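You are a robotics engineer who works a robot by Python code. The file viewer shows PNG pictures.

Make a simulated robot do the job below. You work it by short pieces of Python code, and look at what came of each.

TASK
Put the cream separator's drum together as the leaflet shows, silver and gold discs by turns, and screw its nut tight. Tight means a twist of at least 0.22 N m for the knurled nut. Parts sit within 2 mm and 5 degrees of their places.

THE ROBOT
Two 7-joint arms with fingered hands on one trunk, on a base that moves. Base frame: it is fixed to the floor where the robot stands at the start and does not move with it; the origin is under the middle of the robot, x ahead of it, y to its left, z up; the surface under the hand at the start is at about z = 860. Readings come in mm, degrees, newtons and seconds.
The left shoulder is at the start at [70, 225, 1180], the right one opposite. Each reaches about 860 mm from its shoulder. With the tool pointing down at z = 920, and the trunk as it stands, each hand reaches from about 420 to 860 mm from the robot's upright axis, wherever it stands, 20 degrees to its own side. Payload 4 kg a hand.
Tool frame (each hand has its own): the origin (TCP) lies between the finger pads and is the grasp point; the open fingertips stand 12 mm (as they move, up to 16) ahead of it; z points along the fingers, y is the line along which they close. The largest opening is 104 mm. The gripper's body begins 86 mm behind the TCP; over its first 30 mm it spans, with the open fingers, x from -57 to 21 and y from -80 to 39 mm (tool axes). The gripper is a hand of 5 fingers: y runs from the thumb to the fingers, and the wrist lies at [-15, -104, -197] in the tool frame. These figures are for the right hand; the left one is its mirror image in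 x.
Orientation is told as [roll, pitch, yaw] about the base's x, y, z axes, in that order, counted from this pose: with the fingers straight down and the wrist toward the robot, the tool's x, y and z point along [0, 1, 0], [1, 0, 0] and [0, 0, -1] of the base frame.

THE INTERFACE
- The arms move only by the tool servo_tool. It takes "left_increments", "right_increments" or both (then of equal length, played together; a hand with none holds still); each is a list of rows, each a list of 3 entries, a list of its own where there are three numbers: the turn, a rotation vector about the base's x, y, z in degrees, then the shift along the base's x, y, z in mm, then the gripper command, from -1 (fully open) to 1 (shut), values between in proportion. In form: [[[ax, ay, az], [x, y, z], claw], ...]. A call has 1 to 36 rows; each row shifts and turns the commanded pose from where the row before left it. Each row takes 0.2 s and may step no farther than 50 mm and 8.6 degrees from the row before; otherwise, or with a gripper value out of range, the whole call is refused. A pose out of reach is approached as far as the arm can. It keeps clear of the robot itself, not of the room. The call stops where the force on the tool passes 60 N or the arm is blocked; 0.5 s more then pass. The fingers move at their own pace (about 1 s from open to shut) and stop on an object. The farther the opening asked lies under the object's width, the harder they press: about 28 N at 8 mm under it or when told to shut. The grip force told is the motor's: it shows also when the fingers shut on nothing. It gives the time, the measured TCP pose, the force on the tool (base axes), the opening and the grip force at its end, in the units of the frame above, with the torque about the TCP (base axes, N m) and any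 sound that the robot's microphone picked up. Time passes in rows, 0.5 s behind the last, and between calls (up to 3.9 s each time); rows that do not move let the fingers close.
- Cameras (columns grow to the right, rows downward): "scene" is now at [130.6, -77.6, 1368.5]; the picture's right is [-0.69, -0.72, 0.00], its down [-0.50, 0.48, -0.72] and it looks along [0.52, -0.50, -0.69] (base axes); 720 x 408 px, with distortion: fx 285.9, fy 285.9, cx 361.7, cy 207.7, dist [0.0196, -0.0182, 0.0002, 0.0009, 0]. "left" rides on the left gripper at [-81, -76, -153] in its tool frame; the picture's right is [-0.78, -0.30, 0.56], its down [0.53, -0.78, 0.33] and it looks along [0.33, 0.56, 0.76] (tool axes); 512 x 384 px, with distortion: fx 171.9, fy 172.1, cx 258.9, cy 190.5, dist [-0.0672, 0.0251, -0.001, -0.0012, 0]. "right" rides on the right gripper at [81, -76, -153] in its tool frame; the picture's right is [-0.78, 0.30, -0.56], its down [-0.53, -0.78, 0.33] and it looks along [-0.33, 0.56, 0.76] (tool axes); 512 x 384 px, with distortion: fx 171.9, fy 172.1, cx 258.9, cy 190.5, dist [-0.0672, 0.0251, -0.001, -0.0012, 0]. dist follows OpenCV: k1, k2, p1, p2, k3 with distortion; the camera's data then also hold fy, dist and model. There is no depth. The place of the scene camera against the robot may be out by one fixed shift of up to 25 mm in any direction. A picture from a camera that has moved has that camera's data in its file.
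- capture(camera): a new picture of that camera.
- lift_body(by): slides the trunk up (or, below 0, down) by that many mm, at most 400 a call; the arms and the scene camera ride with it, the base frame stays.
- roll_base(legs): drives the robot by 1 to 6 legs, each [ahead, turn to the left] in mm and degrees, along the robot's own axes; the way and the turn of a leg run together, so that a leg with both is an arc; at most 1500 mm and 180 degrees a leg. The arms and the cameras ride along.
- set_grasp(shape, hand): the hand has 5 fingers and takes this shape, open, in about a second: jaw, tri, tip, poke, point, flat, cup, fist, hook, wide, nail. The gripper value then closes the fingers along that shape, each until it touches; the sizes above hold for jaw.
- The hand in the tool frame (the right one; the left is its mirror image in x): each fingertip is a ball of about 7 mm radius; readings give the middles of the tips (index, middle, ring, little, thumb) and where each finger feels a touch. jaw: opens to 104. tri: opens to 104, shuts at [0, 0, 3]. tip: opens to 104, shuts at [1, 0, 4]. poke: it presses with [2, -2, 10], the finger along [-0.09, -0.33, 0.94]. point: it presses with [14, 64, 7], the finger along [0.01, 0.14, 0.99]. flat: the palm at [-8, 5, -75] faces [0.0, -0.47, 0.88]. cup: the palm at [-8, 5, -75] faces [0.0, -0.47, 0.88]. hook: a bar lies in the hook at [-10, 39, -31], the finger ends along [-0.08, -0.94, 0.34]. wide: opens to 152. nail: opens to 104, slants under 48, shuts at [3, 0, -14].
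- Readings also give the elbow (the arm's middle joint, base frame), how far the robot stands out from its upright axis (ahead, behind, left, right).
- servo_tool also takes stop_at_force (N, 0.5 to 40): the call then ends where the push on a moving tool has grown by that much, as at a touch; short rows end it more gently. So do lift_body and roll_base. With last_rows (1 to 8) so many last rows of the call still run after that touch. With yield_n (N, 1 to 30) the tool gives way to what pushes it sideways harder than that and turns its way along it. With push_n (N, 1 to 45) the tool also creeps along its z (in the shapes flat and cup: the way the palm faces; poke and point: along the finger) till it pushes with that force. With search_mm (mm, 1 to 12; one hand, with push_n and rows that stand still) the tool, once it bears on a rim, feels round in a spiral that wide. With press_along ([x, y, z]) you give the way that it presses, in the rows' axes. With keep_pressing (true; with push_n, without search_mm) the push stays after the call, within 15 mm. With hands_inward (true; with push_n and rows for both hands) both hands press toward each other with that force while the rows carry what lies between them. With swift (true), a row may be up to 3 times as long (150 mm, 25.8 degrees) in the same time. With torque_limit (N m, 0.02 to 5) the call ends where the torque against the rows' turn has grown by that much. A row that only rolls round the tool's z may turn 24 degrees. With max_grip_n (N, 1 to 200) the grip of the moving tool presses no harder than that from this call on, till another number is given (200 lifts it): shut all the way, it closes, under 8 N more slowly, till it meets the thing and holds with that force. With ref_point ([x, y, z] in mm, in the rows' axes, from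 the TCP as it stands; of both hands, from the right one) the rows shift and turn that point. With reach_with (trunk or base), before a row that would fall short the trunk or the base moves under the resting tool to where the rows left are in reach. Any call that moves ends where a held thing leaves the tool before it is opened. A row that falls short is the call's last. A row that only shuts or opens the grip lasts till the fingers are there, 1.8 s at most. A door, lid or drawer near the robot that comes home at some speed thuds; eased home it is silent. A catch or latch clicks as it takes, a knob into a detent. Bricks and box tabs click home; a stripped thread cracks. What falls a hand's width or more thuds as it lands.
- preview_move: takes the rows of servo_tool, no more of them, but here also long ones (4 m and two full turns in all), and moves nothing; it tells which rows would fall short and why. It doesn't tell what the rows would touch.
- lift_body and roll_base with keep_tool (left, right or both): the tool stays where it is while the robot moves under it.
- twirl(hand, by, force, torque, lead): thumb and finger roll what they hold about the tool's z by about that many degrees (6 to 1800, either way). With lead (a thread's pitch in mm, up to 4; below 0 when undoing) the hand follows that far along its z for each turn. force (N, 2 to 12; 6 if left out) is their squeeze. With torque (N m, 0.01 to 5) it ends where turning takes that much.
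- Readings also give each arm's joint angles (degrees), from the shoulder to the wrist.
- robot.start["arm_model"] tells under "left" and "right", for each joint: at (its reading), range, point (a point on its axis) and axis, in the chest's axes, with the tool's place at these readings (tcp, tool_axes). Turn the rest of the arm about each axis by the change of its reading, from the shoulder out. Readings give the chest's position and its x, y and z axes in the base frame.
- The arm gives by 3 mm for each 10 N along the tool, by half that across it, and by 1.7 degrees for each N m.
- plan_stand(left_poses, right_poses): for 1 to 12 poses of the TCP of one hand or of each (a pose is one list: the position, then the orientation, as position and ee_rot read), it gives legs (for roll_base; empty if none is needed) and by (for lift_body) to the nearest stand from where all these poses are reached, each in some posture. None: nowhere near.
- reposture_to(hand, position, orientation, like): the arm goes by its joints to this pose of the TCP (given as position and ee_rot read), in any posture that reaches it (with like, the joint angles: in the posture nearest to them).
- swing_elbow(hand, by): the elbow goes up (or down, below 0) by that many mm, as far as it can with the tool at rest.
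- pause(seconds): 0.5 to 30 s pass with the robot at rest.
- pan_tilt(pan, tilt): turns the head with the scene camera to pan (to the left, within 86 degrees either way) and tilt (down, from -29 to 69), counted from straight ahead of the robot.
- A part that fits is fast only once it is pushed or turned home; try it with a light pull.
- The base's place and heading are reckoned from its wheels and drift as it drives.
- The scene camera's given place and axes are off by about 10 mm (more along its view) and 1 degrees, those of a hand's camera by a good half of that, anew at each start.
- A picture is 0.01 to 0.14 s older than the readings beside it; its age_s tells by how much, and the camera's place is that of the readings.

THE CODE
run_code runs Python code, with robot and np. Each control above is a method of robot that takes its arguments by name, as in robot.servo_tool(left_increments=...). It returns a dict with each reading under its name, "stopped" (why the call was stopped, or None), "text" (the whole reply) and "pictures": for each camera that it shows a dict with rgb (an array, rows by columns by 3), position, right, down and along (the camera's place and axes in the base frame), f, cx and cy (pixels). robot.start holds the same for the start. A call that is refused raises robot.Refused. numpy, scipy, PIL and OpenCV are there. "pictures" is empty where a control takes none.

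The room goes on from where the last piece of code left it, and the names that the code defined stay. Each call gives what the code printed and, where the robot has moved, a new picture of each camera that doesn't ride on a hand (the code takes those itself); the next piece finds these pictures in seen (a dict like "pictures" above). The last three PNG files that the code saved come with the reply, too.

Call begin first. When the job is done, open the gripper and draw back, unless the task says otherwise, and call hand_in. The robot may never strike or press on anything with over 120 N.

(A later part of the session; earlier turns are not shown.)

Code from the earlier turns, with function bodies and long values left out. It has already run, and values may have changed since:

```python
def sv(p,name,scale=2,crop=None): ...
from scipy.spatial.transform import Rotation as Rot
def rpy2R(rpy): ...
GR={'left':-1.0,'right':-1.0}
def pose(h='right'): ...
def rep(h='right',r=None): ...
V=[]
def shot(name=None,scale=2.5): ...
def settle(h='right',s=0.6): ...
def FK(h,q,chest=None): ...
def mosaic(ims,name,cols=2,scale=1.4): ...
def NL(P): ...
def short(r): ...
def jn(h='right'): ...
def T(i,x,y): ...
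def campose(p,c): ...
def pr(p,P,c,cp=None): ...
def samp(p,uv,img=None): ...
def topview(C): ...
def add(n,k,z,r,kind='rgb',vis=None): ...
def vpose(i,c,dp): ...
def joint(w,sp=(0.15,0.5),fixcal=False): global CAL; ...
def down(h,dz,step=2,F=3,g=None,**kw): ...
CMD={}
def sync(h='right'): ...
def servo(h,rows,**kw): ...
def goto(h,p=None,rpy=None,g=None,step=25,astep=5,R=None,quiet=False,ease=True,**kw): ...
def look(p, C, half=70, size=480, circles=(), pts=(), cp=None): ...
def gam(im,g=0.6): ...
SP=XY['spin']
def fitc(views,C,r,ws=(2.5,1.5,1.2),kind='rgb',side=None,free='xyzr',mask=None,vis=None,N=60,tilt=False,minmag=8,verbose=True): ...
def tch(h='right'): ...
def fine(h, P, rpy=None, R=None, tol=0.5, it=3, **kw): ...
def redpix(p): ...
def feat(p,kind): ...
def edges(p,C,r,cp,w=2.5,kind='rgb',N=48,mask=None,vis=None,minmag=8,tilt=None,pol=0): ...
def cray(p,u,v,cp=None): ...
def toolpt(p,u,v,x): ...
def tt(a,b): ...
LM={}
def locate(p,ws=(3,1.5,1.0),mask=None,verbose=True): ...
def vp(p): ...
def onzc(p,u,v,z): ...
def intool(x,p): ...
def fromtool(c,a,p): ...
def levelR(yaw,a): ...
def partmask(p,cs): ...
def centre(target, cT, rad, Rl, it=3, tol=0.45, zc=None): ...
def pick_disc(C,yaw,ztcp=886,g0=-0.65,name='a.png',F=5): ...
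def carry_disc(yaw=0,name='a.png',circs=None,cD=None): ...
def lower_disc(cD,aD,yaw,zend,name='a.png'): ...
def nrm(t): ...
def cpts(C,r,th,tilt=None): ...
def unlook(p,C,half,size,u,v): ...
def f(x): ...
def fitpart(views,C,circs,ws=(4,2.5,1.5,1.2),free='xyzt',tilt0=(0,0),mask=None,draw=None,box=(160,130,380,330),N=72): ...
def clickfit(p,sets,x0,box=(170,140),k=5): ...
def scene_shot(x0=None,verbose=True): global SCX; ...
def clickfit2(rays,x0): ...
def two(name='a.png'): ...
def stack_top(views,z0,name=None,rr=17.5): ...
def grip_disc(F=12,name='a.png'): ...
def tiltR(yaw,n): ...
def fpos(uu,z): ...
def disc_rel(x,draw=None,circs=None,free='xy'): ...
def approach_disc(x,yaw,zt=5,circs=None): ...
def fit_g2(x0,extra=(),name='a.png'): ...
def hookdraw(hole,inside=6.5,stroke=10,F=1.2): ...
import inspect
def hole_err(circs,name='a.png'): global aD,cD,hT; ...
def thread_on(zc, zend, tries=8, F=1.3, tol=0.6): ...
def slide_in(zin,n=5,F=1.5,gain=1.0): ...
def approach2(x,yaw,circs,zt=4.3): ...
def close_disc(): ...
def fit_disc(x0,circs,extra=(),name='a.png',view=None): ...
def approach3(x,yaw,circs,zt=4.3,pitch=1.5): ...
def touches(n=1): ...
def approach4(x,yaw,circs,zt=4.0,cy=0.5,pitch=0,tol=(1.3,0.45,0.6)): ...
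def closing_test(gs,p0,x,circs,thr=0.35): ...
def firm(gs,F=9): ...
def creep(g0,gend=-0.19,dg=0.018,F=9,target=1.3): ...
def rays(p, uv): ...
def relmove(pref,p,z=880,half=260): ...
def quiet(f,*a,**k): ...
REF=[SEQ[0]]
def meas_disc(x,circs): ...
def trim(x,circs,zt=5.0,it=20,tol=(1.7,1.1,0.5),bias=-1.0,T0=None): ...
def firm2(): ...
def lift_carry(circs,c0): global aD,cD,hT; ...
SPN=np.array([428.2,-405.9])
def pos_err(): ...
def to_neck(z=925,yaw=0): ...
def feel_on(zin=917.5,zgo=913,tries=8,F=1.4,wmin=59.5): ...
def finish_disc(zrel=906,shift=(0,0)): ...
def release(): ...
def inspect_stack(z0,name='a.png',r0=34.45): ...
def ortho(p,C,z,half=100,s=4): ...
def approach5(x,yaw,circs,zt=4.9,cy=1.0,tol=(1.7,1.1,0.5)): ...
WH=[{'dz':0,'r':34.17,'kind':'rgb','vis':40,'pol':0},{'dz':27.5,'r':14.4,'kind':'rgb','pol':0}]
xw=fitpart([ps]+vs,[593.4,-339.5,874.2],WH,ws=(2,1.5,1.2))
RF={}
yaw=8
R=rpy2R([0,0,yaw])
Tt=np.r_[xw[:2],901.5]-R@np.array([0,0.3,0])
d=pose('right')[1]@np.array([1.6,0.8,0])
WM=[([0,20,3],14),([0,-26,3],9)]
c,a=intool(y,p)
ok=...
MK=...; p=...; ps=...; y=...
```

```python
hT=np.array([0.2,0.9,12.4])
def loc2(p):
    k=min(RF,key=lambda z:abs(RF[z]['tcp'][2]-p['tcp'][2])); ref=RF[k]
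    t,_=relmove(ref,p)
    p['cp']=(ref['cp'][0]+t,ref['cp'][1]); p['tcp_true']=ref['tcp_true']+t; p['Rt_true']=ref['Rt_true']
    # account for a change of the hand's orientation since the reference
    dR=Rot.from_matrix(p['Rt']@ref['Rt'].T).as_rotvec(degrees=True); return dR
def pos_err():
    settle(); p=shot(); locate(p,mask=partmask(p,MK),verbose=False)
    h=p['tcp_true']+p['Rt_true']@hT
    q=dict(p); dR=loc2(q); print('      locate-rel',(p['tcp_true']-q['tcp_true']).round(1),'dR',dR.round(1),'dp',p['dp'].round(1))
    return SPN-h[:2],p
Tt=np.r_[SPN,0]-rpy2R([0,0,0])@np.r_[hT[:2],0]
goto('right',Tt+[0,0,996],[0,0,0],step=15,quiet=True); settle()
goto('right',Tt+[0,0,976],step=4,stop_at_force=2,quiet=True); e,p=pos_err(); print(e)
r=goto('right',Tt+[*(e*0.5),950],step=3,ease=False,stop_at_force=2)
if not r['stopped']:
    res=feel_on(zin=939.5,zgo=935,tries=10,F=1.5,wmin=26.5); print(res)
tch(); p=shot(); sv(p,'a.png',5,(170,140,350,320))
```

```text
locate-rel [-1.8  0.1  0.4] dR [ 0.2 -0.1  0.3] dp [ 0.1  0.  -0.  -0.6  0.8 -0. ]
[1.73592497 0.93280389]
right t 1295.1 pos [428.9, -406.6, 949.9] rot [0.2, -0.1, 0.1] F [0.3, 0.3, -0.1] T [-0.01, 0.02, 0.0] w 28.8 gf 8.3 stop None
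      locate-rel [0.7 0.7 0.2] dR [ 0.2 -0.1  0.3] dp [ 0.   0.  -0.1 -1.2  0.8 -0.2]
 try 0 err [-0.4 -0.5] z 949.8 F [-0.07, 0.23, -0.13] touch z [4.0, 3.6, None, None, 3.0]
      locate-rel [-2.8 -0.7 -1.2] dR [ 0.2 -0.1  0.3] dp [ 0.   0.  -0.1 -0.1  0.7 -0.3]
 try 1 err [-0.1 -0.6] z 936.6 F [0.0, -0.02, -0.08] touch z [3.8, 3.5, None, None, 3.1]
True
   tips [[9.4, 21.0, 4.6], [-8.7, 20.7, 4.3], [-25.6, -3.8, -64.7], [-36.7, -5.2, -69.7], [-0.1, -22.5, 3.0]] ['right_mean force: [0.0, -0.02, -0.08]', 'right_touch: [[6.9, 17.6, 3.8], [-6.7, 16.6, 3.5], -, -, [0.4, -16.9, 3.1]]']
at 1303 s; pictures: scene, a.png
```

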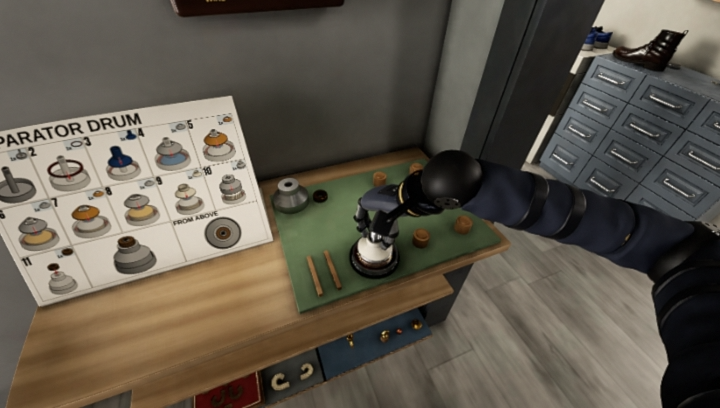

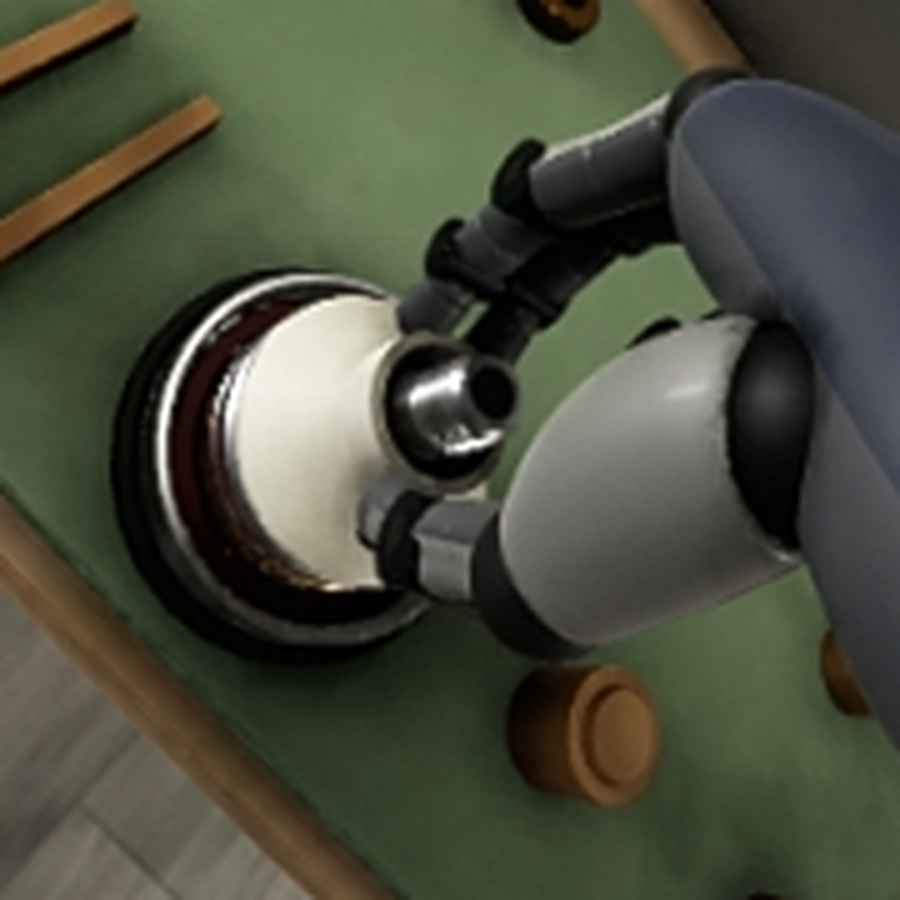

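```python
r=down('right',10,step=0.6,F=2); e,p=pos_err(); print(e,p['tcp_true']); tch()
if p['tcp_true'][2]<932.5:
    r=servo('right',[[[0,0,0],[0,0,0],g] for g in (0.3,0.15,0.0,-0.1,-0.1)]); rep()
    P=CMD['right'][0]; goto('right',[P[0],P[1],985],step=10,quiet=True)
    goto('right',[SP[0]+35,SP[1]-45,990],[0,0,0],g=-0.4,step=15,quiet=True); settle(); p=shot(); locate(p); ps=scene_shot()
    y=fitpart([ps,p],[*SP,904],WH[:1]+[{'dz':27.5,'r':17.4,'kind':'rgb','pol':-1}],ws=(2,1.5,1.2))
    mosaic([gam(look(q,[*SP,910],55,700,circles=[(y[:3],34.17),(y[:3]+27.5*nrm(y[3:]),17.4)]),.9) for q in (ps,p)],'a.png',2,1)
```

```text
right t 1305.2 pos [428.1, -406.6, 933.0] rot [0.2, -0.2, 0.1] F [0.2, 0.0, 0.7] T [-0.02, -0.01, 0.01] w 28.8 gf 8.3 stop stopped in row 10 (right hand): the force on the tool changed by as much as was asked; the commanded pose now lies on the row's line, as far along as the tool got
      locate-rel [-2.1 -1.  -1.3] dR [ 0.2 -0.2  0.3] dp [ 0.  -0.  -0.1  0.2  0.4 -0. ]
[-1.16362987  0.00355644] [ 428.41475466 -406.15275137  932.75376459]
   tips [[9.4, 21.0, 4.6], [-8.7, 20.7, 4.3], [-25.6, -3.8, -64.7], [-36.7, -5.2, -69.7], [-0.1, -22.5, 3.0]] ['right_mean force: [-0.16, 0.12, 1.25]', 'right_touch: [[7.2, 15.7, 3.6], [-6.9, 17.0, 3.4], -, -, [-0.4, -16.6, 2.8]]']
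at 1306 s; pictures: scene
```

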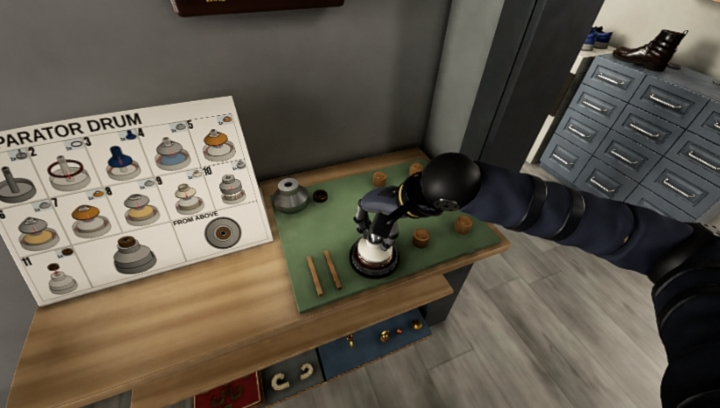

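```python
r=servo('right',[[[0,0,0],[0,0,0],g] for g in (0.3,0.15,0.0,-0.1,-0.1)]); rep()
P=CMD['right'][0]; goto('right',[P[0],P[1],985],step=10,quiet=True)
goto('right',[SP[0]+35,SP[1]-45,990],[0,0,0],g=-0.4,step=15,quiet=True); settle(); p=shot(); locate(p); ps=scene_shot()
WS=WH[:1]+[{'dz':27.5,'r':17.4,'kind':'rgb','pol':0}]
y=fitpart([ps,p],[*SP,906],WS,ws=(2,1.5,1.2))
mosaic([gam(look(q,[*SP,910],55,700,circles=[(y[:3],34.17),(y[:3]+27.5*nrm(y[3:]),17.4)]),.9) for q in (ps,p)],'a.png',2,1)
goto('right',[545,-500,990],step=18,quiet=True); goto('right',[560,-480,930],step=12,stop_at_force=3,quiet=True); settle(); p2=shot(); locate(p2); sv(p2,'b.png',2.5); jn()
```

```text
right t 1308.2 pos [427.7, -406.5, 932.8] rot [0.2, -0.1, 0.1] F [0.5, -0.5, -0.3] T [-0.01, -0.02, 0.01] w 55.5 gf 0.0 stop None
locate [ 0.02  0.03 -0.04  0.92  0.21 -0.69] n 119 med 0.14
scene [-1.2 -0.  -0.5  3.1 -6.8 -6.3] 116 0.15
part [ 429.1 -405.8  905.9] rel axis [-0.1 -0.3] tilt [-0.4 -0.1] n 201 med 0.15
locate [ 0.04  0.02 -0.1  -1.03 -0.4   1.01] n 91 med 0.14
   q [59.2, 44.5, -53.6, 92.4, 57.6, -68.4, 17.6] elbow [162.0, -566.0, 1062.0] chest [54.4, -47.7, 1177.8]
at 1320 s; pictures: scene, a.png, b.png
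```

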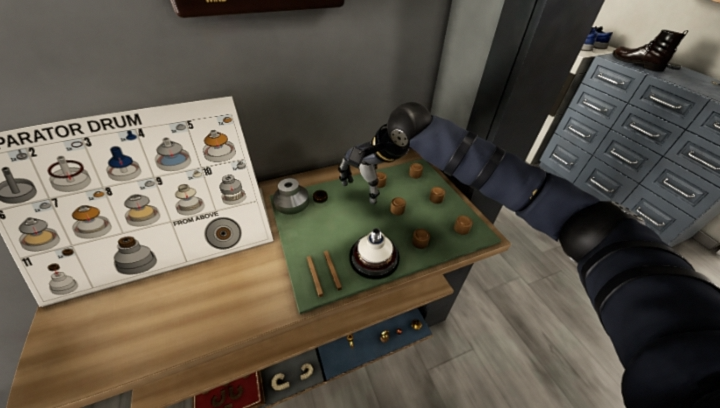

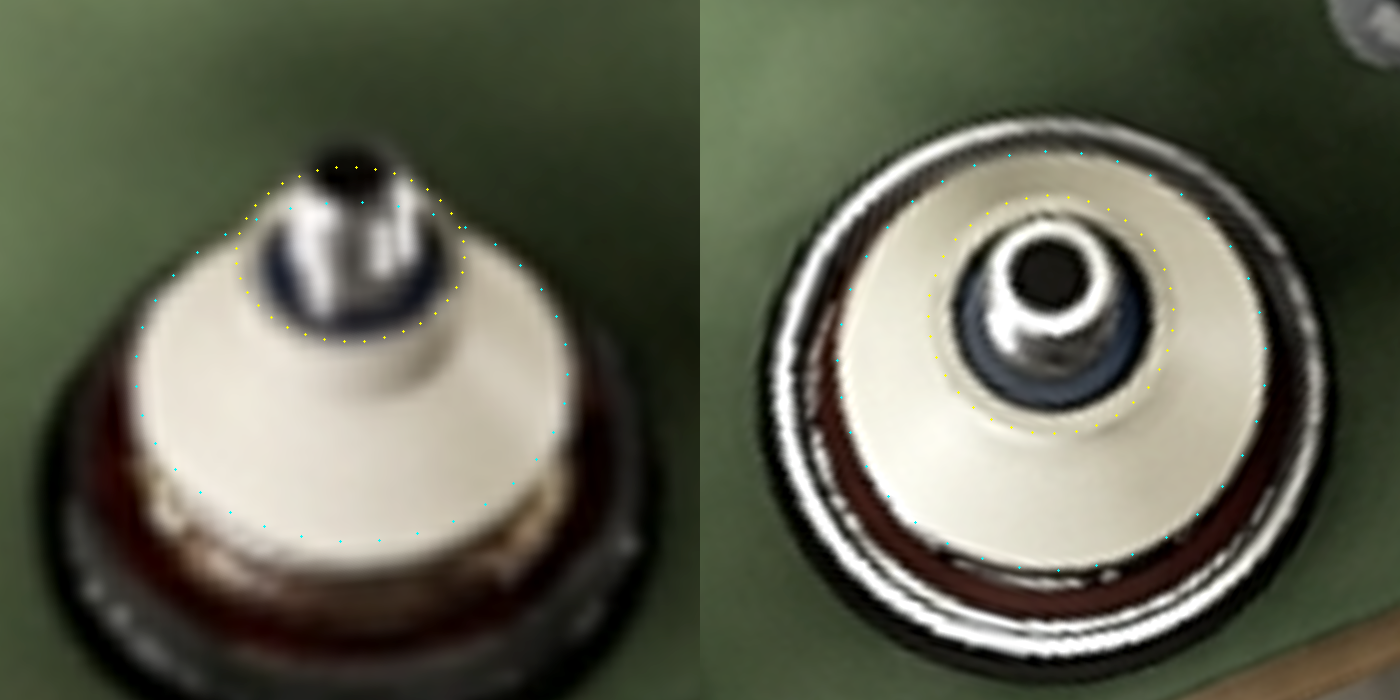

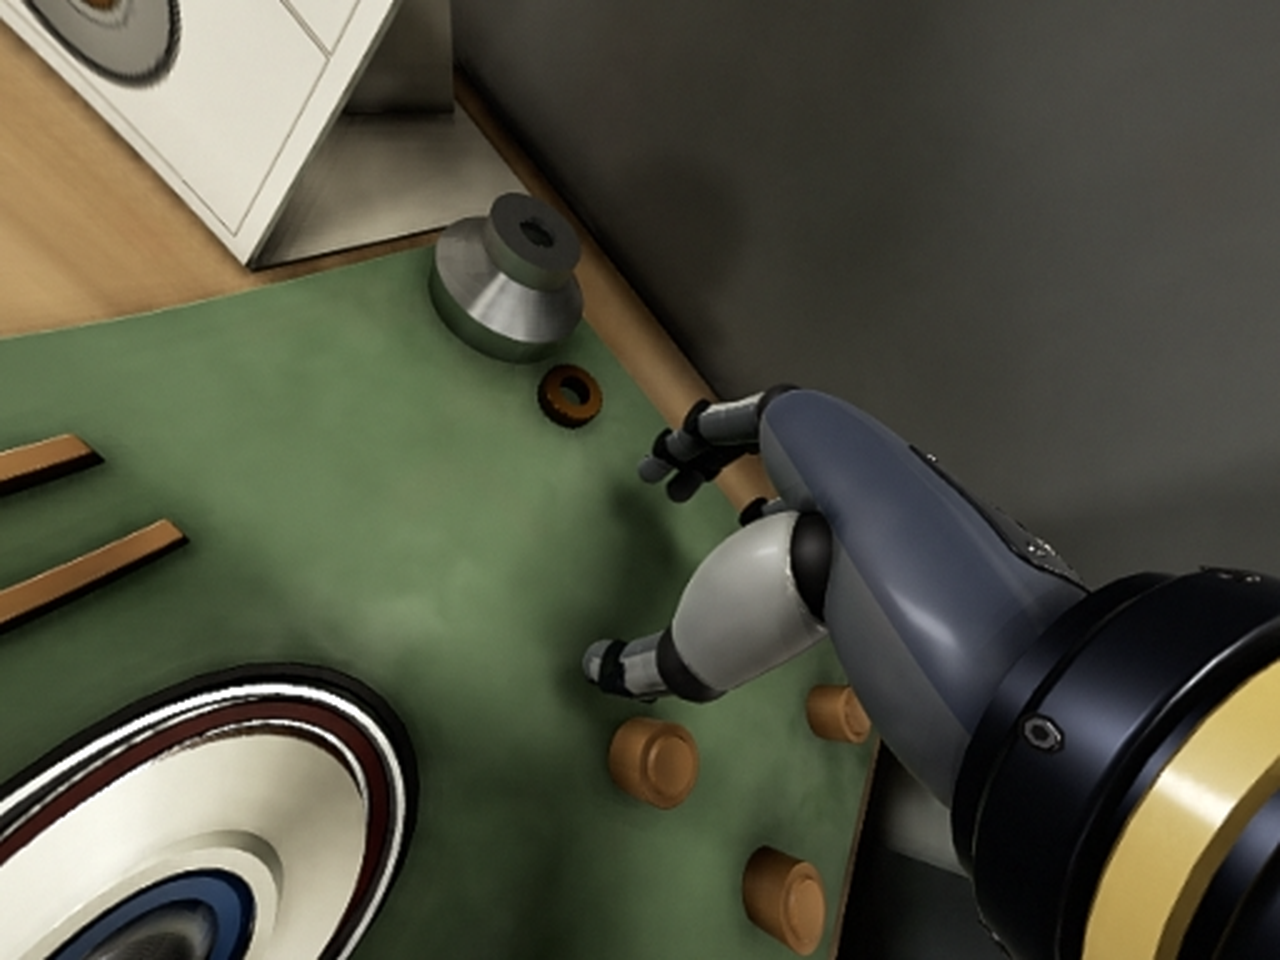

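```python
pw=p
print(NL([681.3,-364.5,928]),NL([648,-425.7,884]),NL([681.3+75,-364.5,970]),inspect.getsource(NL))
vs=[p2]
goto('right',[560,-480,995],step=15,quiet=True)
for P_ in ([630,-440,995],[680,-440,995]):
    goto('right',P_,[0,0,0],step=18,quiet=True); settle(); q=shot(); locate(q); vs.append(q)
jn(); ps=scene_shot()
H=np.array([681.3,-364.5,0])
cs=[(H+[0,0,928.6],23.6),(H+[0,0,928.6],9.2),(H+[0,0,912],23.6),(H+[0,0,892],41.5),(H+[0,0,871],41.5)]
mosaic([gam(look(q,H+[0,0,905],55,700,circles=cs),.7) for q in [ps]+vs],'a.png',2,1)
mosaic([gam(look(q,[648,-425.7,880],28,500,circles=[([648,-425.7,884],18.1),([648,-425.7,871],18.1)]),.6) for q in [ps]+vs],'b.png',2,1)
```

```text
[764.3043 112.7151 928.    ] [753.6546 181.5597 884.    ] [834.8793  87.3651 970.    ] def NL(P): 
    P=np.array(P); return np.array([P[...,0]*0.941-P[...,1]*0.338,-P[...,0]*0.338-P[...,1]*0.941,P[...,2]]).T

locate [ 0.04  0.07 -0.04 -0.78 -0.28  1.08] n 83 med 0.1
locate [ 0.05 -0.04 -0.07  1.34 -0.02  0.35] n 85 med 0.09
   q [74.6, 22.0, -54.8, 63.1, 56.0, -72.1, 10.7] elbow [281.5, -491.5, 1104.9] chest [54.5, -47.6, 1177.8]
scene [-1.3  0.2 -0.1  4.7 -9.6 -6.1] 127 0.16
at 1327 s; pictures: scene, a.png, b.png
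```

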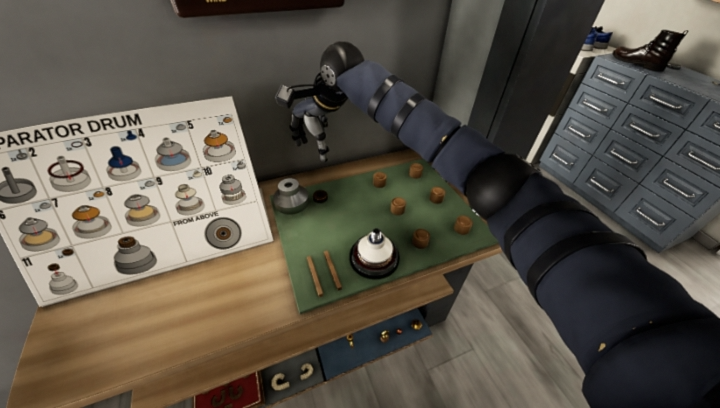

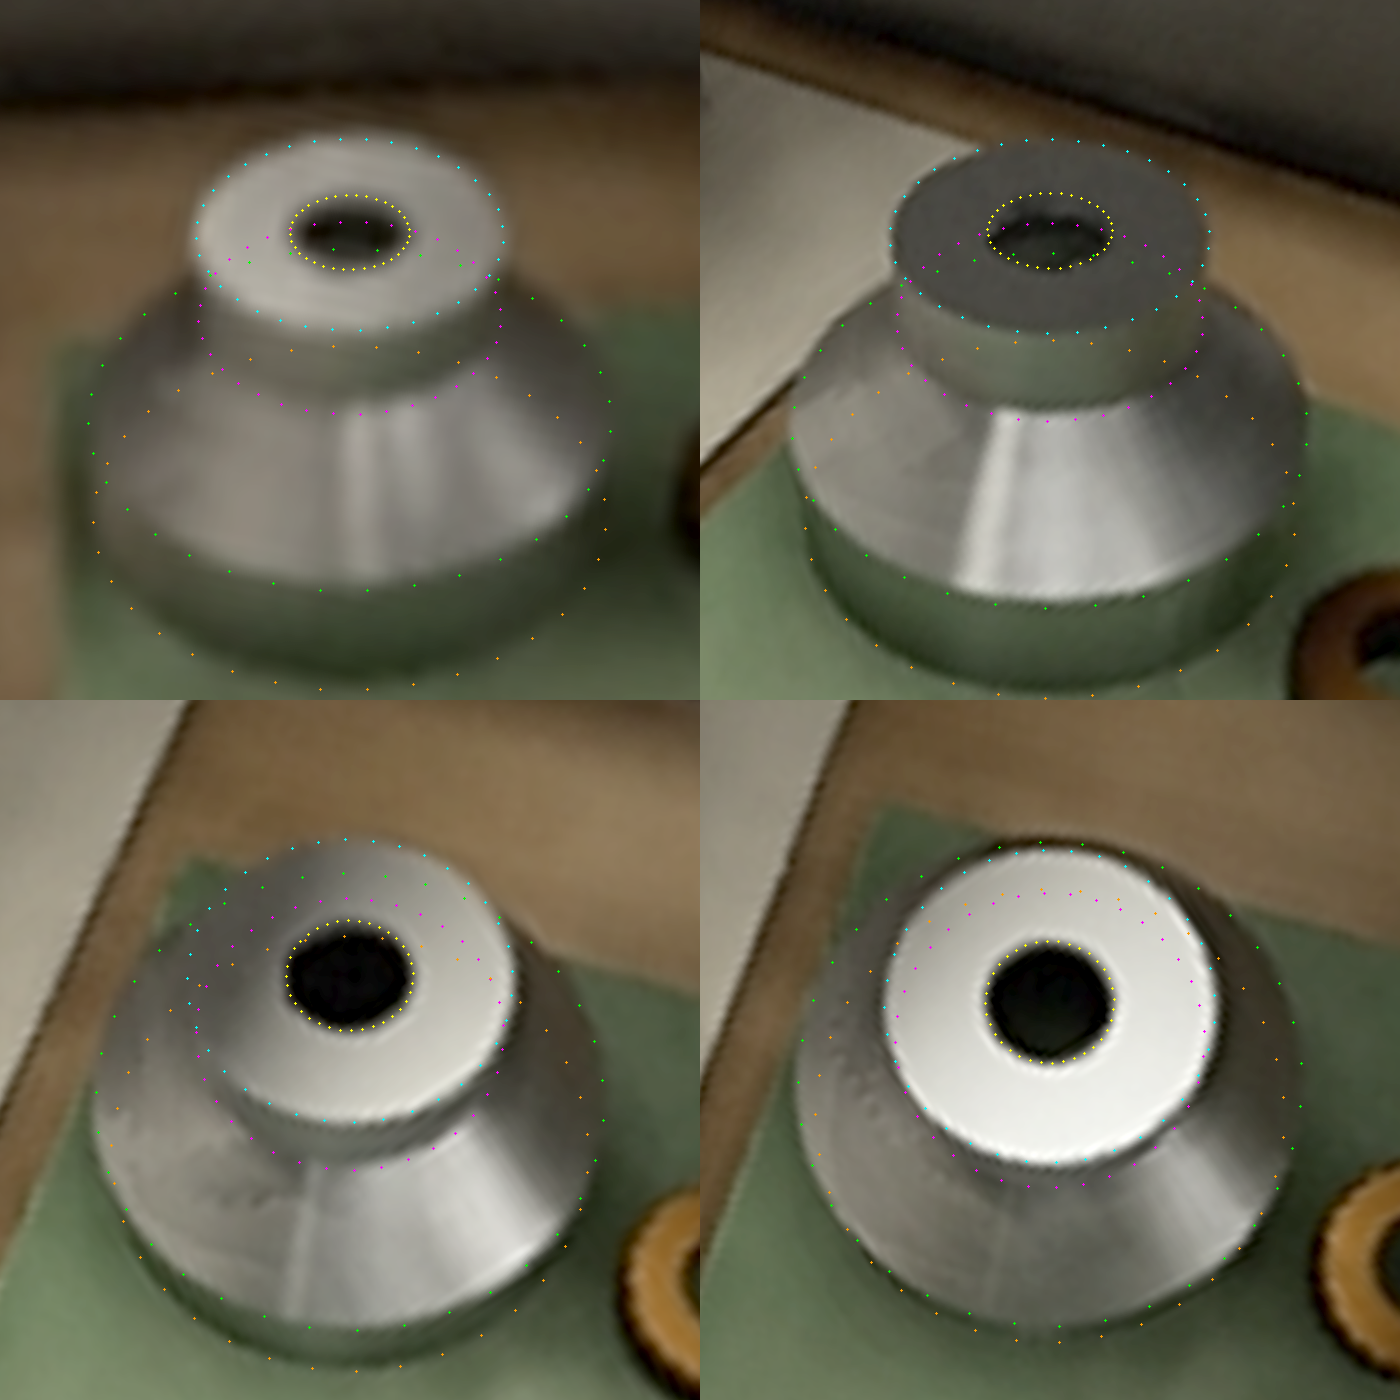

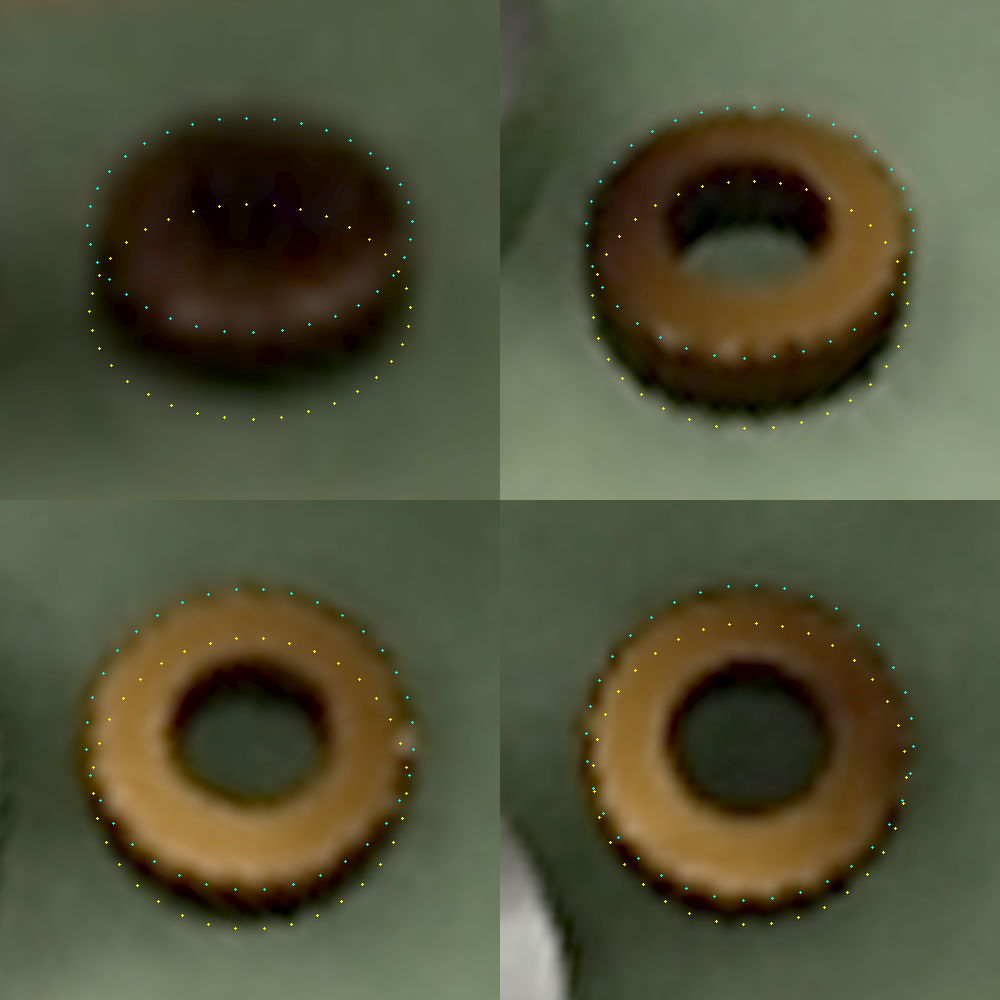

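```python
vv=[RF[975],RF[962],RF[948],RF[935],pw,p2,vs[1],ps]
for k,C in {'pg2':(392.9,-507.8),'pg3':(356.8,-609.4),'pgg':(456.7,-645.7),'pg4':(493,-543),'pg5':(590.7,-578.7)}.items():
    try:
        a=fitc(vv,[*C,898],16.5,kind='grn',side='far',free='xyz',ws=(3,2,1.2),verbose=False)
        b=fitc(vv,[*a[:2],872.5],16.5,kind='grn',side='near',free='xyz',ws=(3,2,1.2),verbose=False)
        print(k,a[:4].round(1),b[:4].round(1))
        LM[k]={'C':a[:3],'r':16.5,'kind':'grn','vis':None,'side':'far'}; LM[k+'b']={'C':b[:3],'r':16.5,'kind':'grn','vis':None,'side':'near'}
    except Exception as e: print(k,e)
LMh={k:LM.pop(k) for k in ('h_top','h_in')}
for z in RF:
    q=dict(RF[z]); old=RF[z]['tcp_true'].copy(); locate(q,mask=partmask(q,[([0,0,57],44),([0,0,-5],30)])); print((q['tcp_true']-old).round(2))
LM.update(LMh)
HD=[{'dz':0,'r':23.57,'kind':'rgb','pol':0},{'dz':-0.3,'r':9.24,'kind':'rgb','pol':0}]
xh=fitpart([ps]+vs,[681.3,-364.5,928.6],HD,ws=(2,1.5,1.2)); xh[3:]=0
R=rpy2R([0,0,-10]); Tt=np.r_[xh[:2],925.6]-R@np.array([0,0.3,0])
goto('right',np.r_[Tt[:2],995],R=R,g=-0.3,step=15,quiet=True)
goto('right',Tt+[0,0,20],step=8,stop_at_force=3,quiet=True); goto('right',Tt,step=2,stop_at_force=2.5); tch(); jn()
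settle(); p=shot(); HMK=[([0,32,3],14),([0,-38,3],9)]; locate(p,mask=partmask(p,[([0,0,3],3)]))
y=fitpart([p],xh[:3],HD,ws=(2,1.5,1.2),free='xy',draw='a.png',box=(160,120,370,330)); print(intool(y,p))
```

```text
pg2 [ 392.9 -506.4  899.4   16.5] [ 392.5 -504.8  878.1   16.5]
pg3 [ 356.9 -606.7  900.3   16.5] [ 356.8 -608.8  873.6   16.5]
pgg [ 456.4 -640.1  901.8   16.5] [ 457.  -641.7  876.5   16.5]
pg4 [ 492.7 -543.1  898.4   16.5] [ 493.  -538.5  878.5   16.5]
pg5 [ 592.5 -575.5  902.    16.5] [ 593.2 -575.2  878.8   16.5]
locate [-0.01  0.03  0.   -0.39  0.2  -0.04] n 76 med 0.15
[-0.36  0.1  -0.35]
locate [ 0.01  0.04  0.01 -0.56  1.07  0.03] n 78 med 0.2
[-0.15  0.35 -0.28]
locate [-0.03  0.04 -0.07 -1.45  0.96 -0.03] n 75 med 0.19
[-0.35  0.52  0.05]
locate [-0.04  0.09  0.06  0.63  1.13 -0.2 ] n 72 med 0.18
[-0.31  0.07 -0.24]
part [ 681.2 -364.4  928.6] rel axis [252.1  41.1] tilt [ 0.1 -0.2] n 512 med 0.11
right t 1335.0 pos [681.1, -364.1, 926.1] rot [0.0, 0.1, -9.9] F [-0.1, -0.5, 0.0] T [0.01, -0.05, -0.01] w 67.8 gf 0.1 stop None
   tips [[9.2, 40.5, 3.9], [-8.8, 41.2, 3.7], [-24.8, -6.8, -55.2], [-35.9, -8.5, -61.6], [0.2, -42.1, 2.5]] []
   q [68.7, 17.3, -62.4, 70.5, 42.4, -71.0, 35.5] elbow [289.3, -466.2, 1067.9] chest [55.5, -48.1, 1177.4]
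locate [-0.01 -0.01  0.    0.53  0.06  0.75] n 39 med 0.13
part [ 681.2 -364.5  928.6] rel axis [252.  41.] tilt [0. 0.] n 77 med 0.17
(array([-0.31648153, -0.49365128, -1.30865375]), array([-1.98798642e-04, -1.51219515e-03, -9.99998837e-01]))
at 1336 s; pictures: scene, a.png
```

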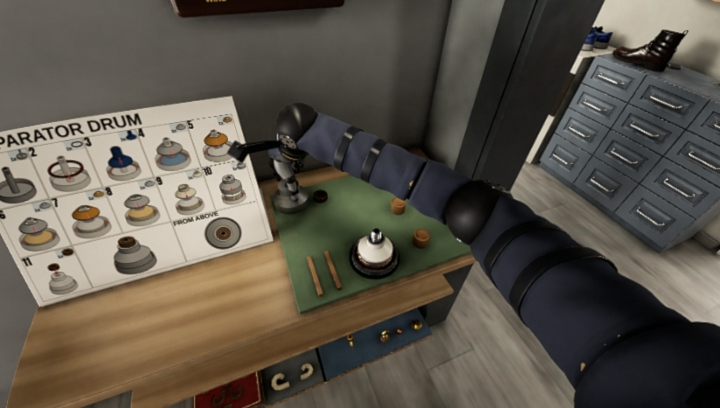

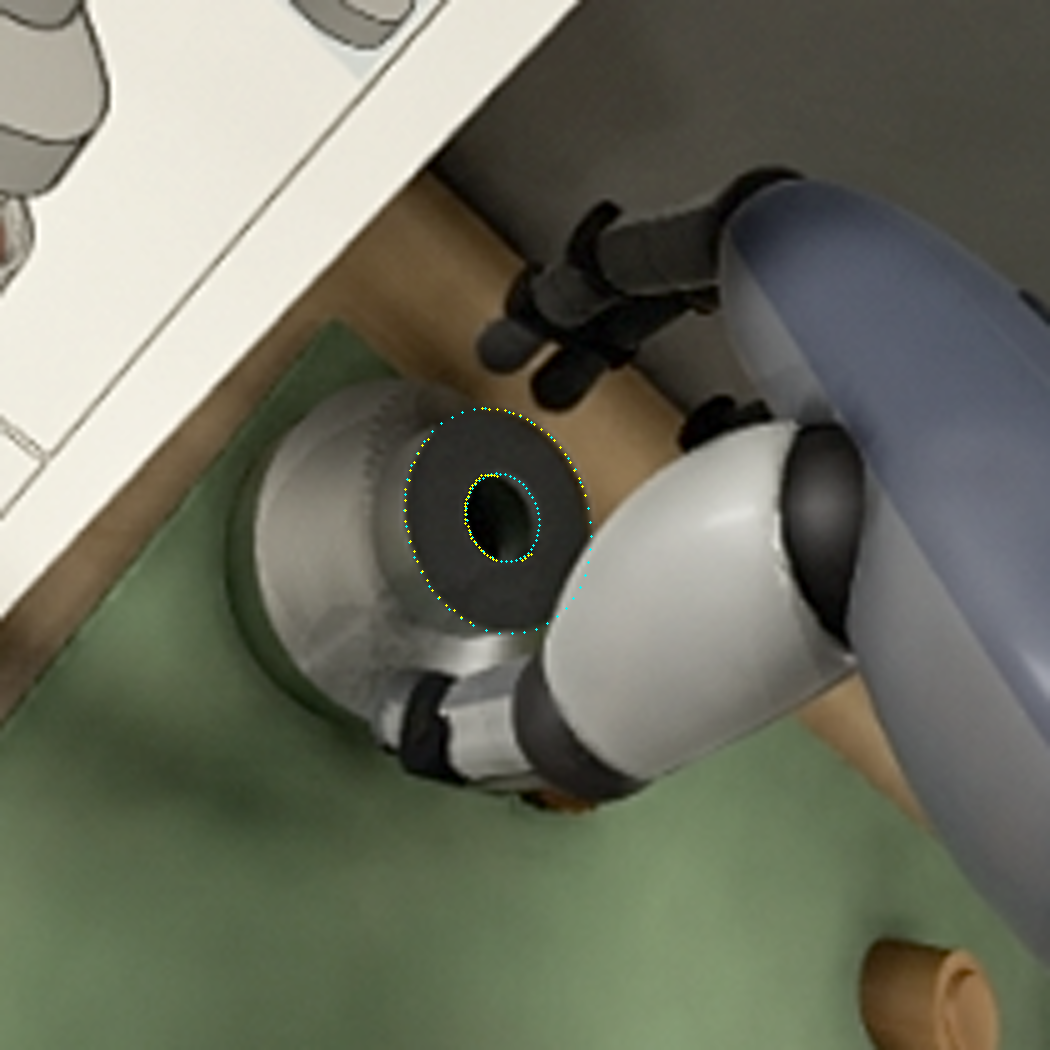

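```python
down('right',2.7,step=1,F=2.5)
servo('right',[[[0,0,0],[0,0,0],g] for g in (-0.22,-0.15,-0.08,-0.02,-0.02)]); settle()
p=shot(); locate(p,mask=partmask(p,[([0,0,3],3)])); y=fitpart([p],xh[:3],HD,ws=(2,1.5,1.2),free='xy'); c,a=intool(y,p); print(c)
ph0=p
if abs(c[0])<2.2 and abs(c[1])<2.2 and -6<c[2]<-1:
    LM.pop('h_top'); LM.pop('h_in'); g=-0.02
    while g<0.3:
        g+=0.02; r=servo('right',[[[0,0,0],[0,0,0],round(g,3)]]*2,max_grip_n=4)
        if r.get('right_touch'): print(round(g,2),r['right_gripper_width'],r['right_gripper_force'],r.get('right_touch'))
        if r['right_gripper_force']>1.5: break
    for dg,F in ((0.065,7),(0.14,11),(0.22,14)):
        r=servo('right',[[[0,0,0],[0,0,0],round(g+dg,3)]]*3,max_grip_n=F); print(r['right_gripper_width'],r['right_gripper_force'],r.get('right_touch'),r['stopped'],r['right_mean force'])
        if r['right_gripper_width']<38 or r['stopped']: break
    else:
        G=GR['right']; r=servo('right',[[[0,0,0],[0,0,3],G]]*3); settle(); rep(); tch()
p=shot(); sv(p,'a.png',5,(160,120,370,330))
```

```text
right t 1336.5 pos [679.7, -364.5, 924.8] rot [0.0, 0.1, -9.9] F [0.7, 0.4, -0.1] T [0.03, 0.03, 0.0] w 67.8 gf 0.1 stop None
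locate [-0.19  0.11 -0.09 -0.12  0.21  1.45] n 52 med 0.16
part [ 681.  -364.6  928.6] rel axis [251.8  40.9] tilt [0. 0.] n 75 med 0.16
[-0.13207058  1.25620844 -2.51434375]
0.18 40.7 0.7 [[5.9, 21.5, 4.4], [-6.5, 23.4, 3.9], None, None, [0.0, -23.3, 3.2]]
0.2 42.5 0.0 [None, None, None, None, [-0.1, -22.7, 3.2]]
0.22 41.8 3.4 [[5.8, 21.3, 3.9], [-6.7, 23.8, 3.8], None, None, [0.2, -23.2, 2.4]]
41.7 7.4 [[6.0, 22.0, 3.6], [-7.7, 23.1, 3.7], None, None, [-0.3, -22.9, 3.5]] None [-0.26, 0.16, 0.09]
40.9 11.3 [[7.7, 21.5, 3.9], [-6.9, 22.7, 3.8], None, None, [-0.2, -22.8, 2.5]] None [0.03, -0.02, 0.07]
39.1 13.7 [[7.4, 22.3, 4.0], [-7.0, 22.8, 3.9], None, None, [0.5, -22.7, 2.7]] None [0.06, 0.11, -0.03]
right t 1351.4 pos [680.8, -363.7, 933.2] rot [0.0, 0.1, -9.9] F [-0.7, -0.1, -1.9] T [0.0, -0.01, 0.01] w 39.0 gf 13.7 stop None
   tips [[9.1, 25.8, 3.5], [-8.2, 26.2, 3.7], [-24.9, -4.1, -65.4], [-36.8, -5.4, -70.6], [0.0, -28.7, 3.2]] ['right_mean force: [0.3, -0.04, -1.61]', 'right_touch: [[7.1, 22.7, 4.3], [-7.4, 22.9, 4.4], -, -, [-0.2, -22.9, 2.9]]']
at 1351 s; pictures: scene, a.png
```

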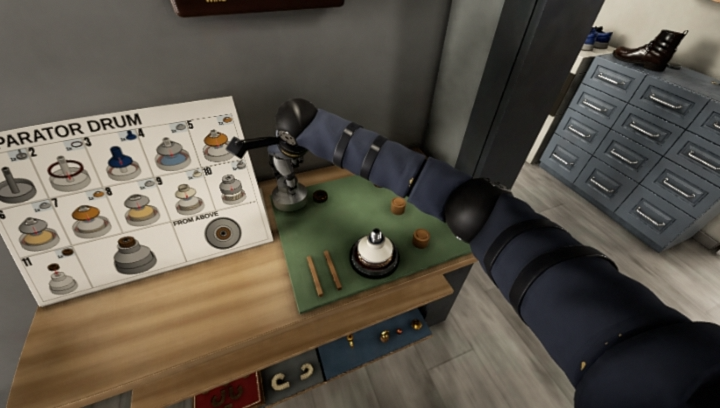

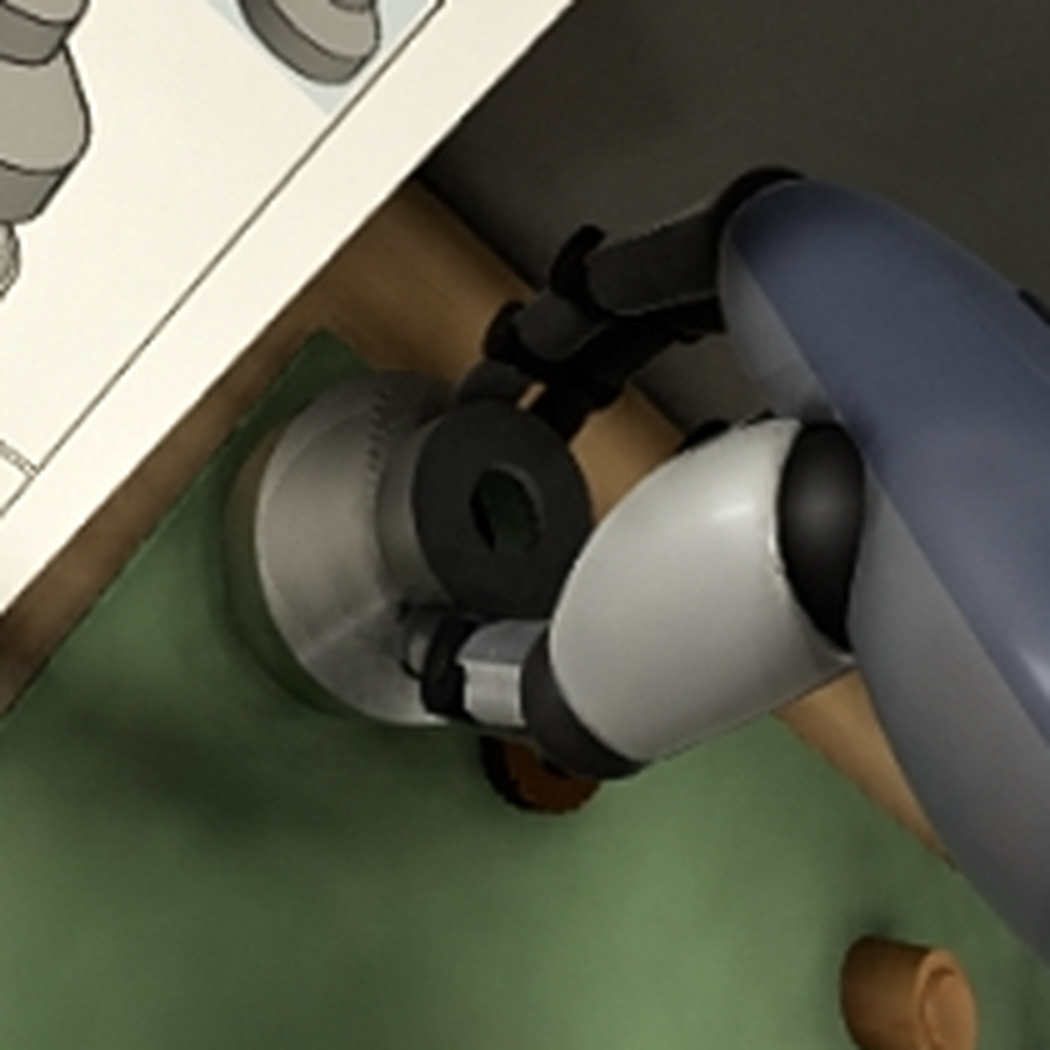

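```python
P=CMD['right'][0]
goto('right',[P[0]-8,P[1]-3,960],step=8,quiet=True)
goto('right',[600,-395,1022],[0,0,-5],step=14,quiet=True)
goto('right',[520,-440,1022],[0,0,0],step=14,astep=3); settle(); tch(); jn()
p=shot(); MK=[([0,0,54],45),([0,0,33],45),([0,0,-5],28)]; locate(p,mask=partmask(p,MK))
HD2=HD+[{'dz':-35.5,'r':41.3,'kind':'rgb','pol':0,'vis':48}]
y0=fitpart([ph0],xh[:3],HD2,ws=(2,1.5,1.2),free='xyt',mask=partmask(ph0,HMK)); print('on mat',intool(y0,ph0))
HMK=[([0,27,3],14),([0,-32,3],9)]
y=fitpart([p],p['tcp_true']+p['Rt_true']@np.array([0,0.5,-2.5]),HD2,ws=(2.5,1.5,1.2),draw='a.png',box=(160,120,370,330),free='xyt',mask=partmask(p,HMK)); cD,aD=intool(y,p); print(cD.round(1),aD.round(3))
ps=scene_shot(); mosaic([gam(look(ps,y[:3]-[0,0,25],70,700,circles=[(y[:3],23.6),(y[:3]-[0,0,35.5],41.3),(y[:3]-[0,0,56],41.3)]),.75)],'b.png',1,1)
```

```text
right t 1358.8 pos [518.9, -439.2, 1022.4] rot [-0.2, 0.2, 0.1] F [-0.7, 0.5, -1.6] T [-0.02, -0.03, 0.01] w 39.0 gf 14.3 stop None
   tips [[9.1, 25.8, 3.5], [-8.2, 26.2, 3.7], [-24.9, -4.1, -65.4], [-36.8, -5.4, -70.6], [-1.3, -28.3, 2.9]] ['right_mean force: [-0.35, 0.2, -1.82]', 'right_touch: [[7.2, 22.0, 4.9], [-7.3, 22.2, 3.7], -, -, [-0.2, -22.5, 2.7]]']
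   q [66.5, 47.0, -50.5, 106.1, 62.0, -82.3, 27.1] elbow [162.1, -578.1, 1094.2] chest [54.3, -47.0, 1175.6]
locate [ 0.    0.02 -0.09  1.08 -0.17 -0.47] n 117 med 0.22
part [ 681.  -364.5  928.6] rel axis [251.8  41. ] tilt [0.3 0.7] n 47 med 0.11
on mat (array([-0.01334918,  1.24258408, -2.51472388]), array([-0.01682823, -0.00676911, -0.99983548]))
part [ 521.6 -441.6 1024.6] rel axis [ 92.4 -36.1] tilt [0.5 1.6] n 58 med 0.21
[-2.1  1.6 -2.5] [-0.031 -0.013 -0.999]
scene [ -0.7   0.2  -0.2   7.2 -13.5  -3.7] 157 0.24
at 1359 s; pictures: scene, a.png, b.png
```

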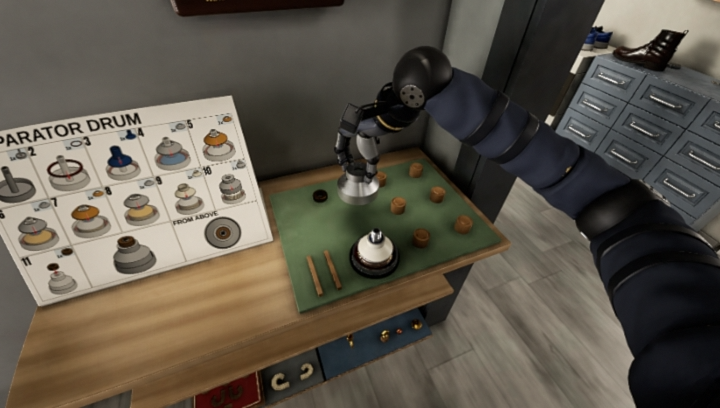

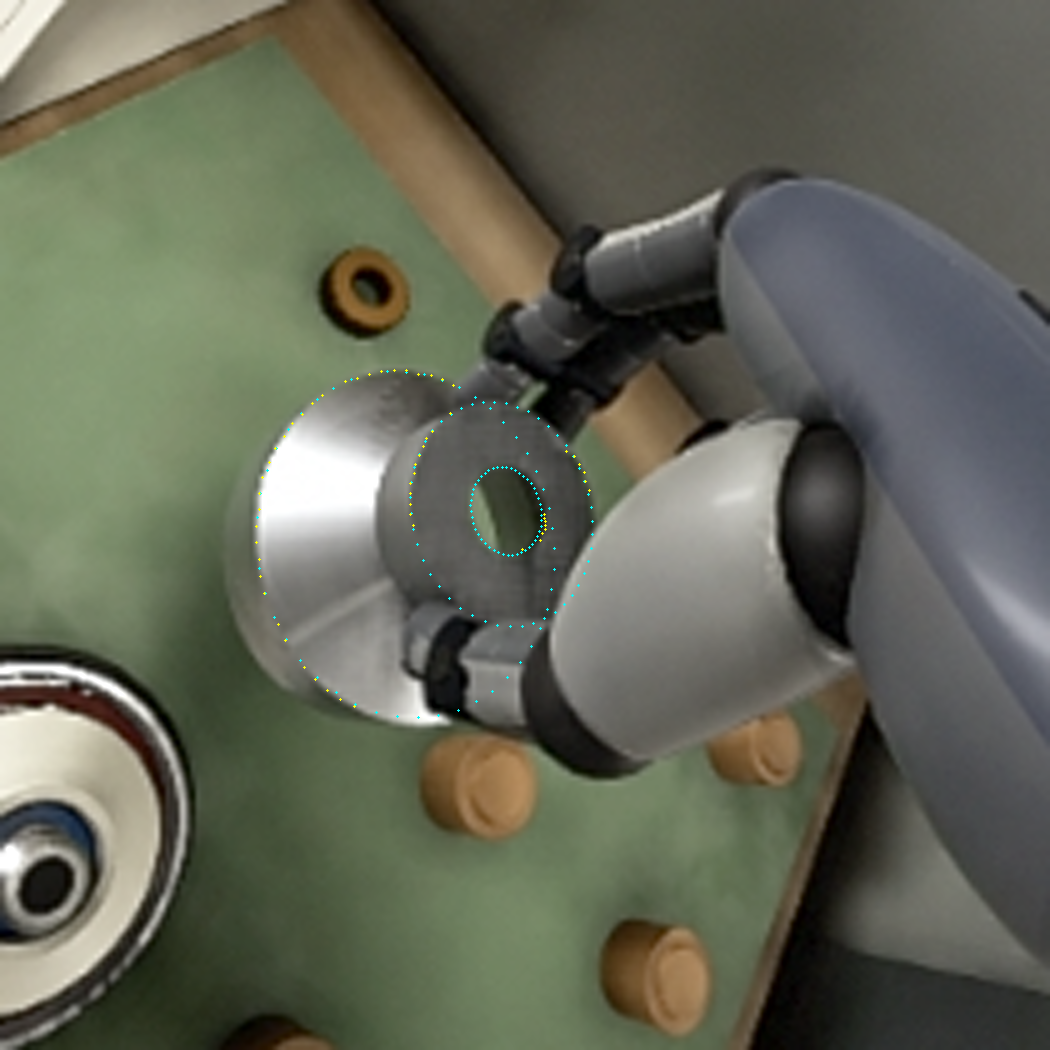

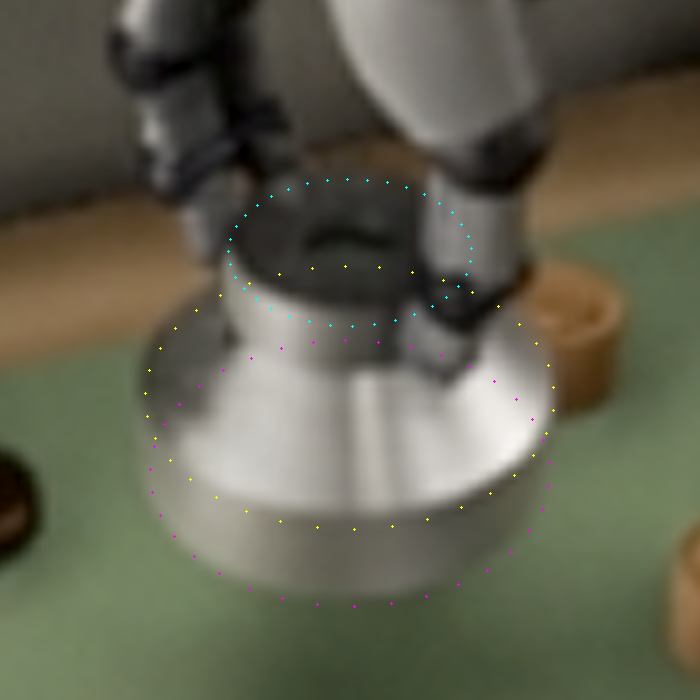

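```python
A=np.array([(np.array(q['position'])-q['tcp'])@q['Rt'] for q in V[-200:]]); print(A.mean(0),A.std(0)); print(A[-8:].round(1))
B=np.array([np.array(q['along'])@q['Rt'] for q in V[-200:]]); print(B.mean(0),np.degrees(B.std(0)))
```

```text
[  82.2160033   -75.78389139 -151.35150343] [0.98151562 0.80004572 0.83658281]
[[  82.9  -76.6 -151.8]
 [  82.1  -74.2 -150. ]
 [  82.5  -74.5 -151.6]
 [  82.   -77.6 -150.7]
 [  83.8  -76.4 -149.7]
 [  84.1  -75.5 -150.8]
 [  82.7  -75.3 -151.3]
 [  82.1  -76.  -150.8]]
[-0.33408768  0.55548881  0.76146484] [0.08271395 0.06077317 0.04979764]
at 1359 s; pictures: none, as the robot has not moved
```

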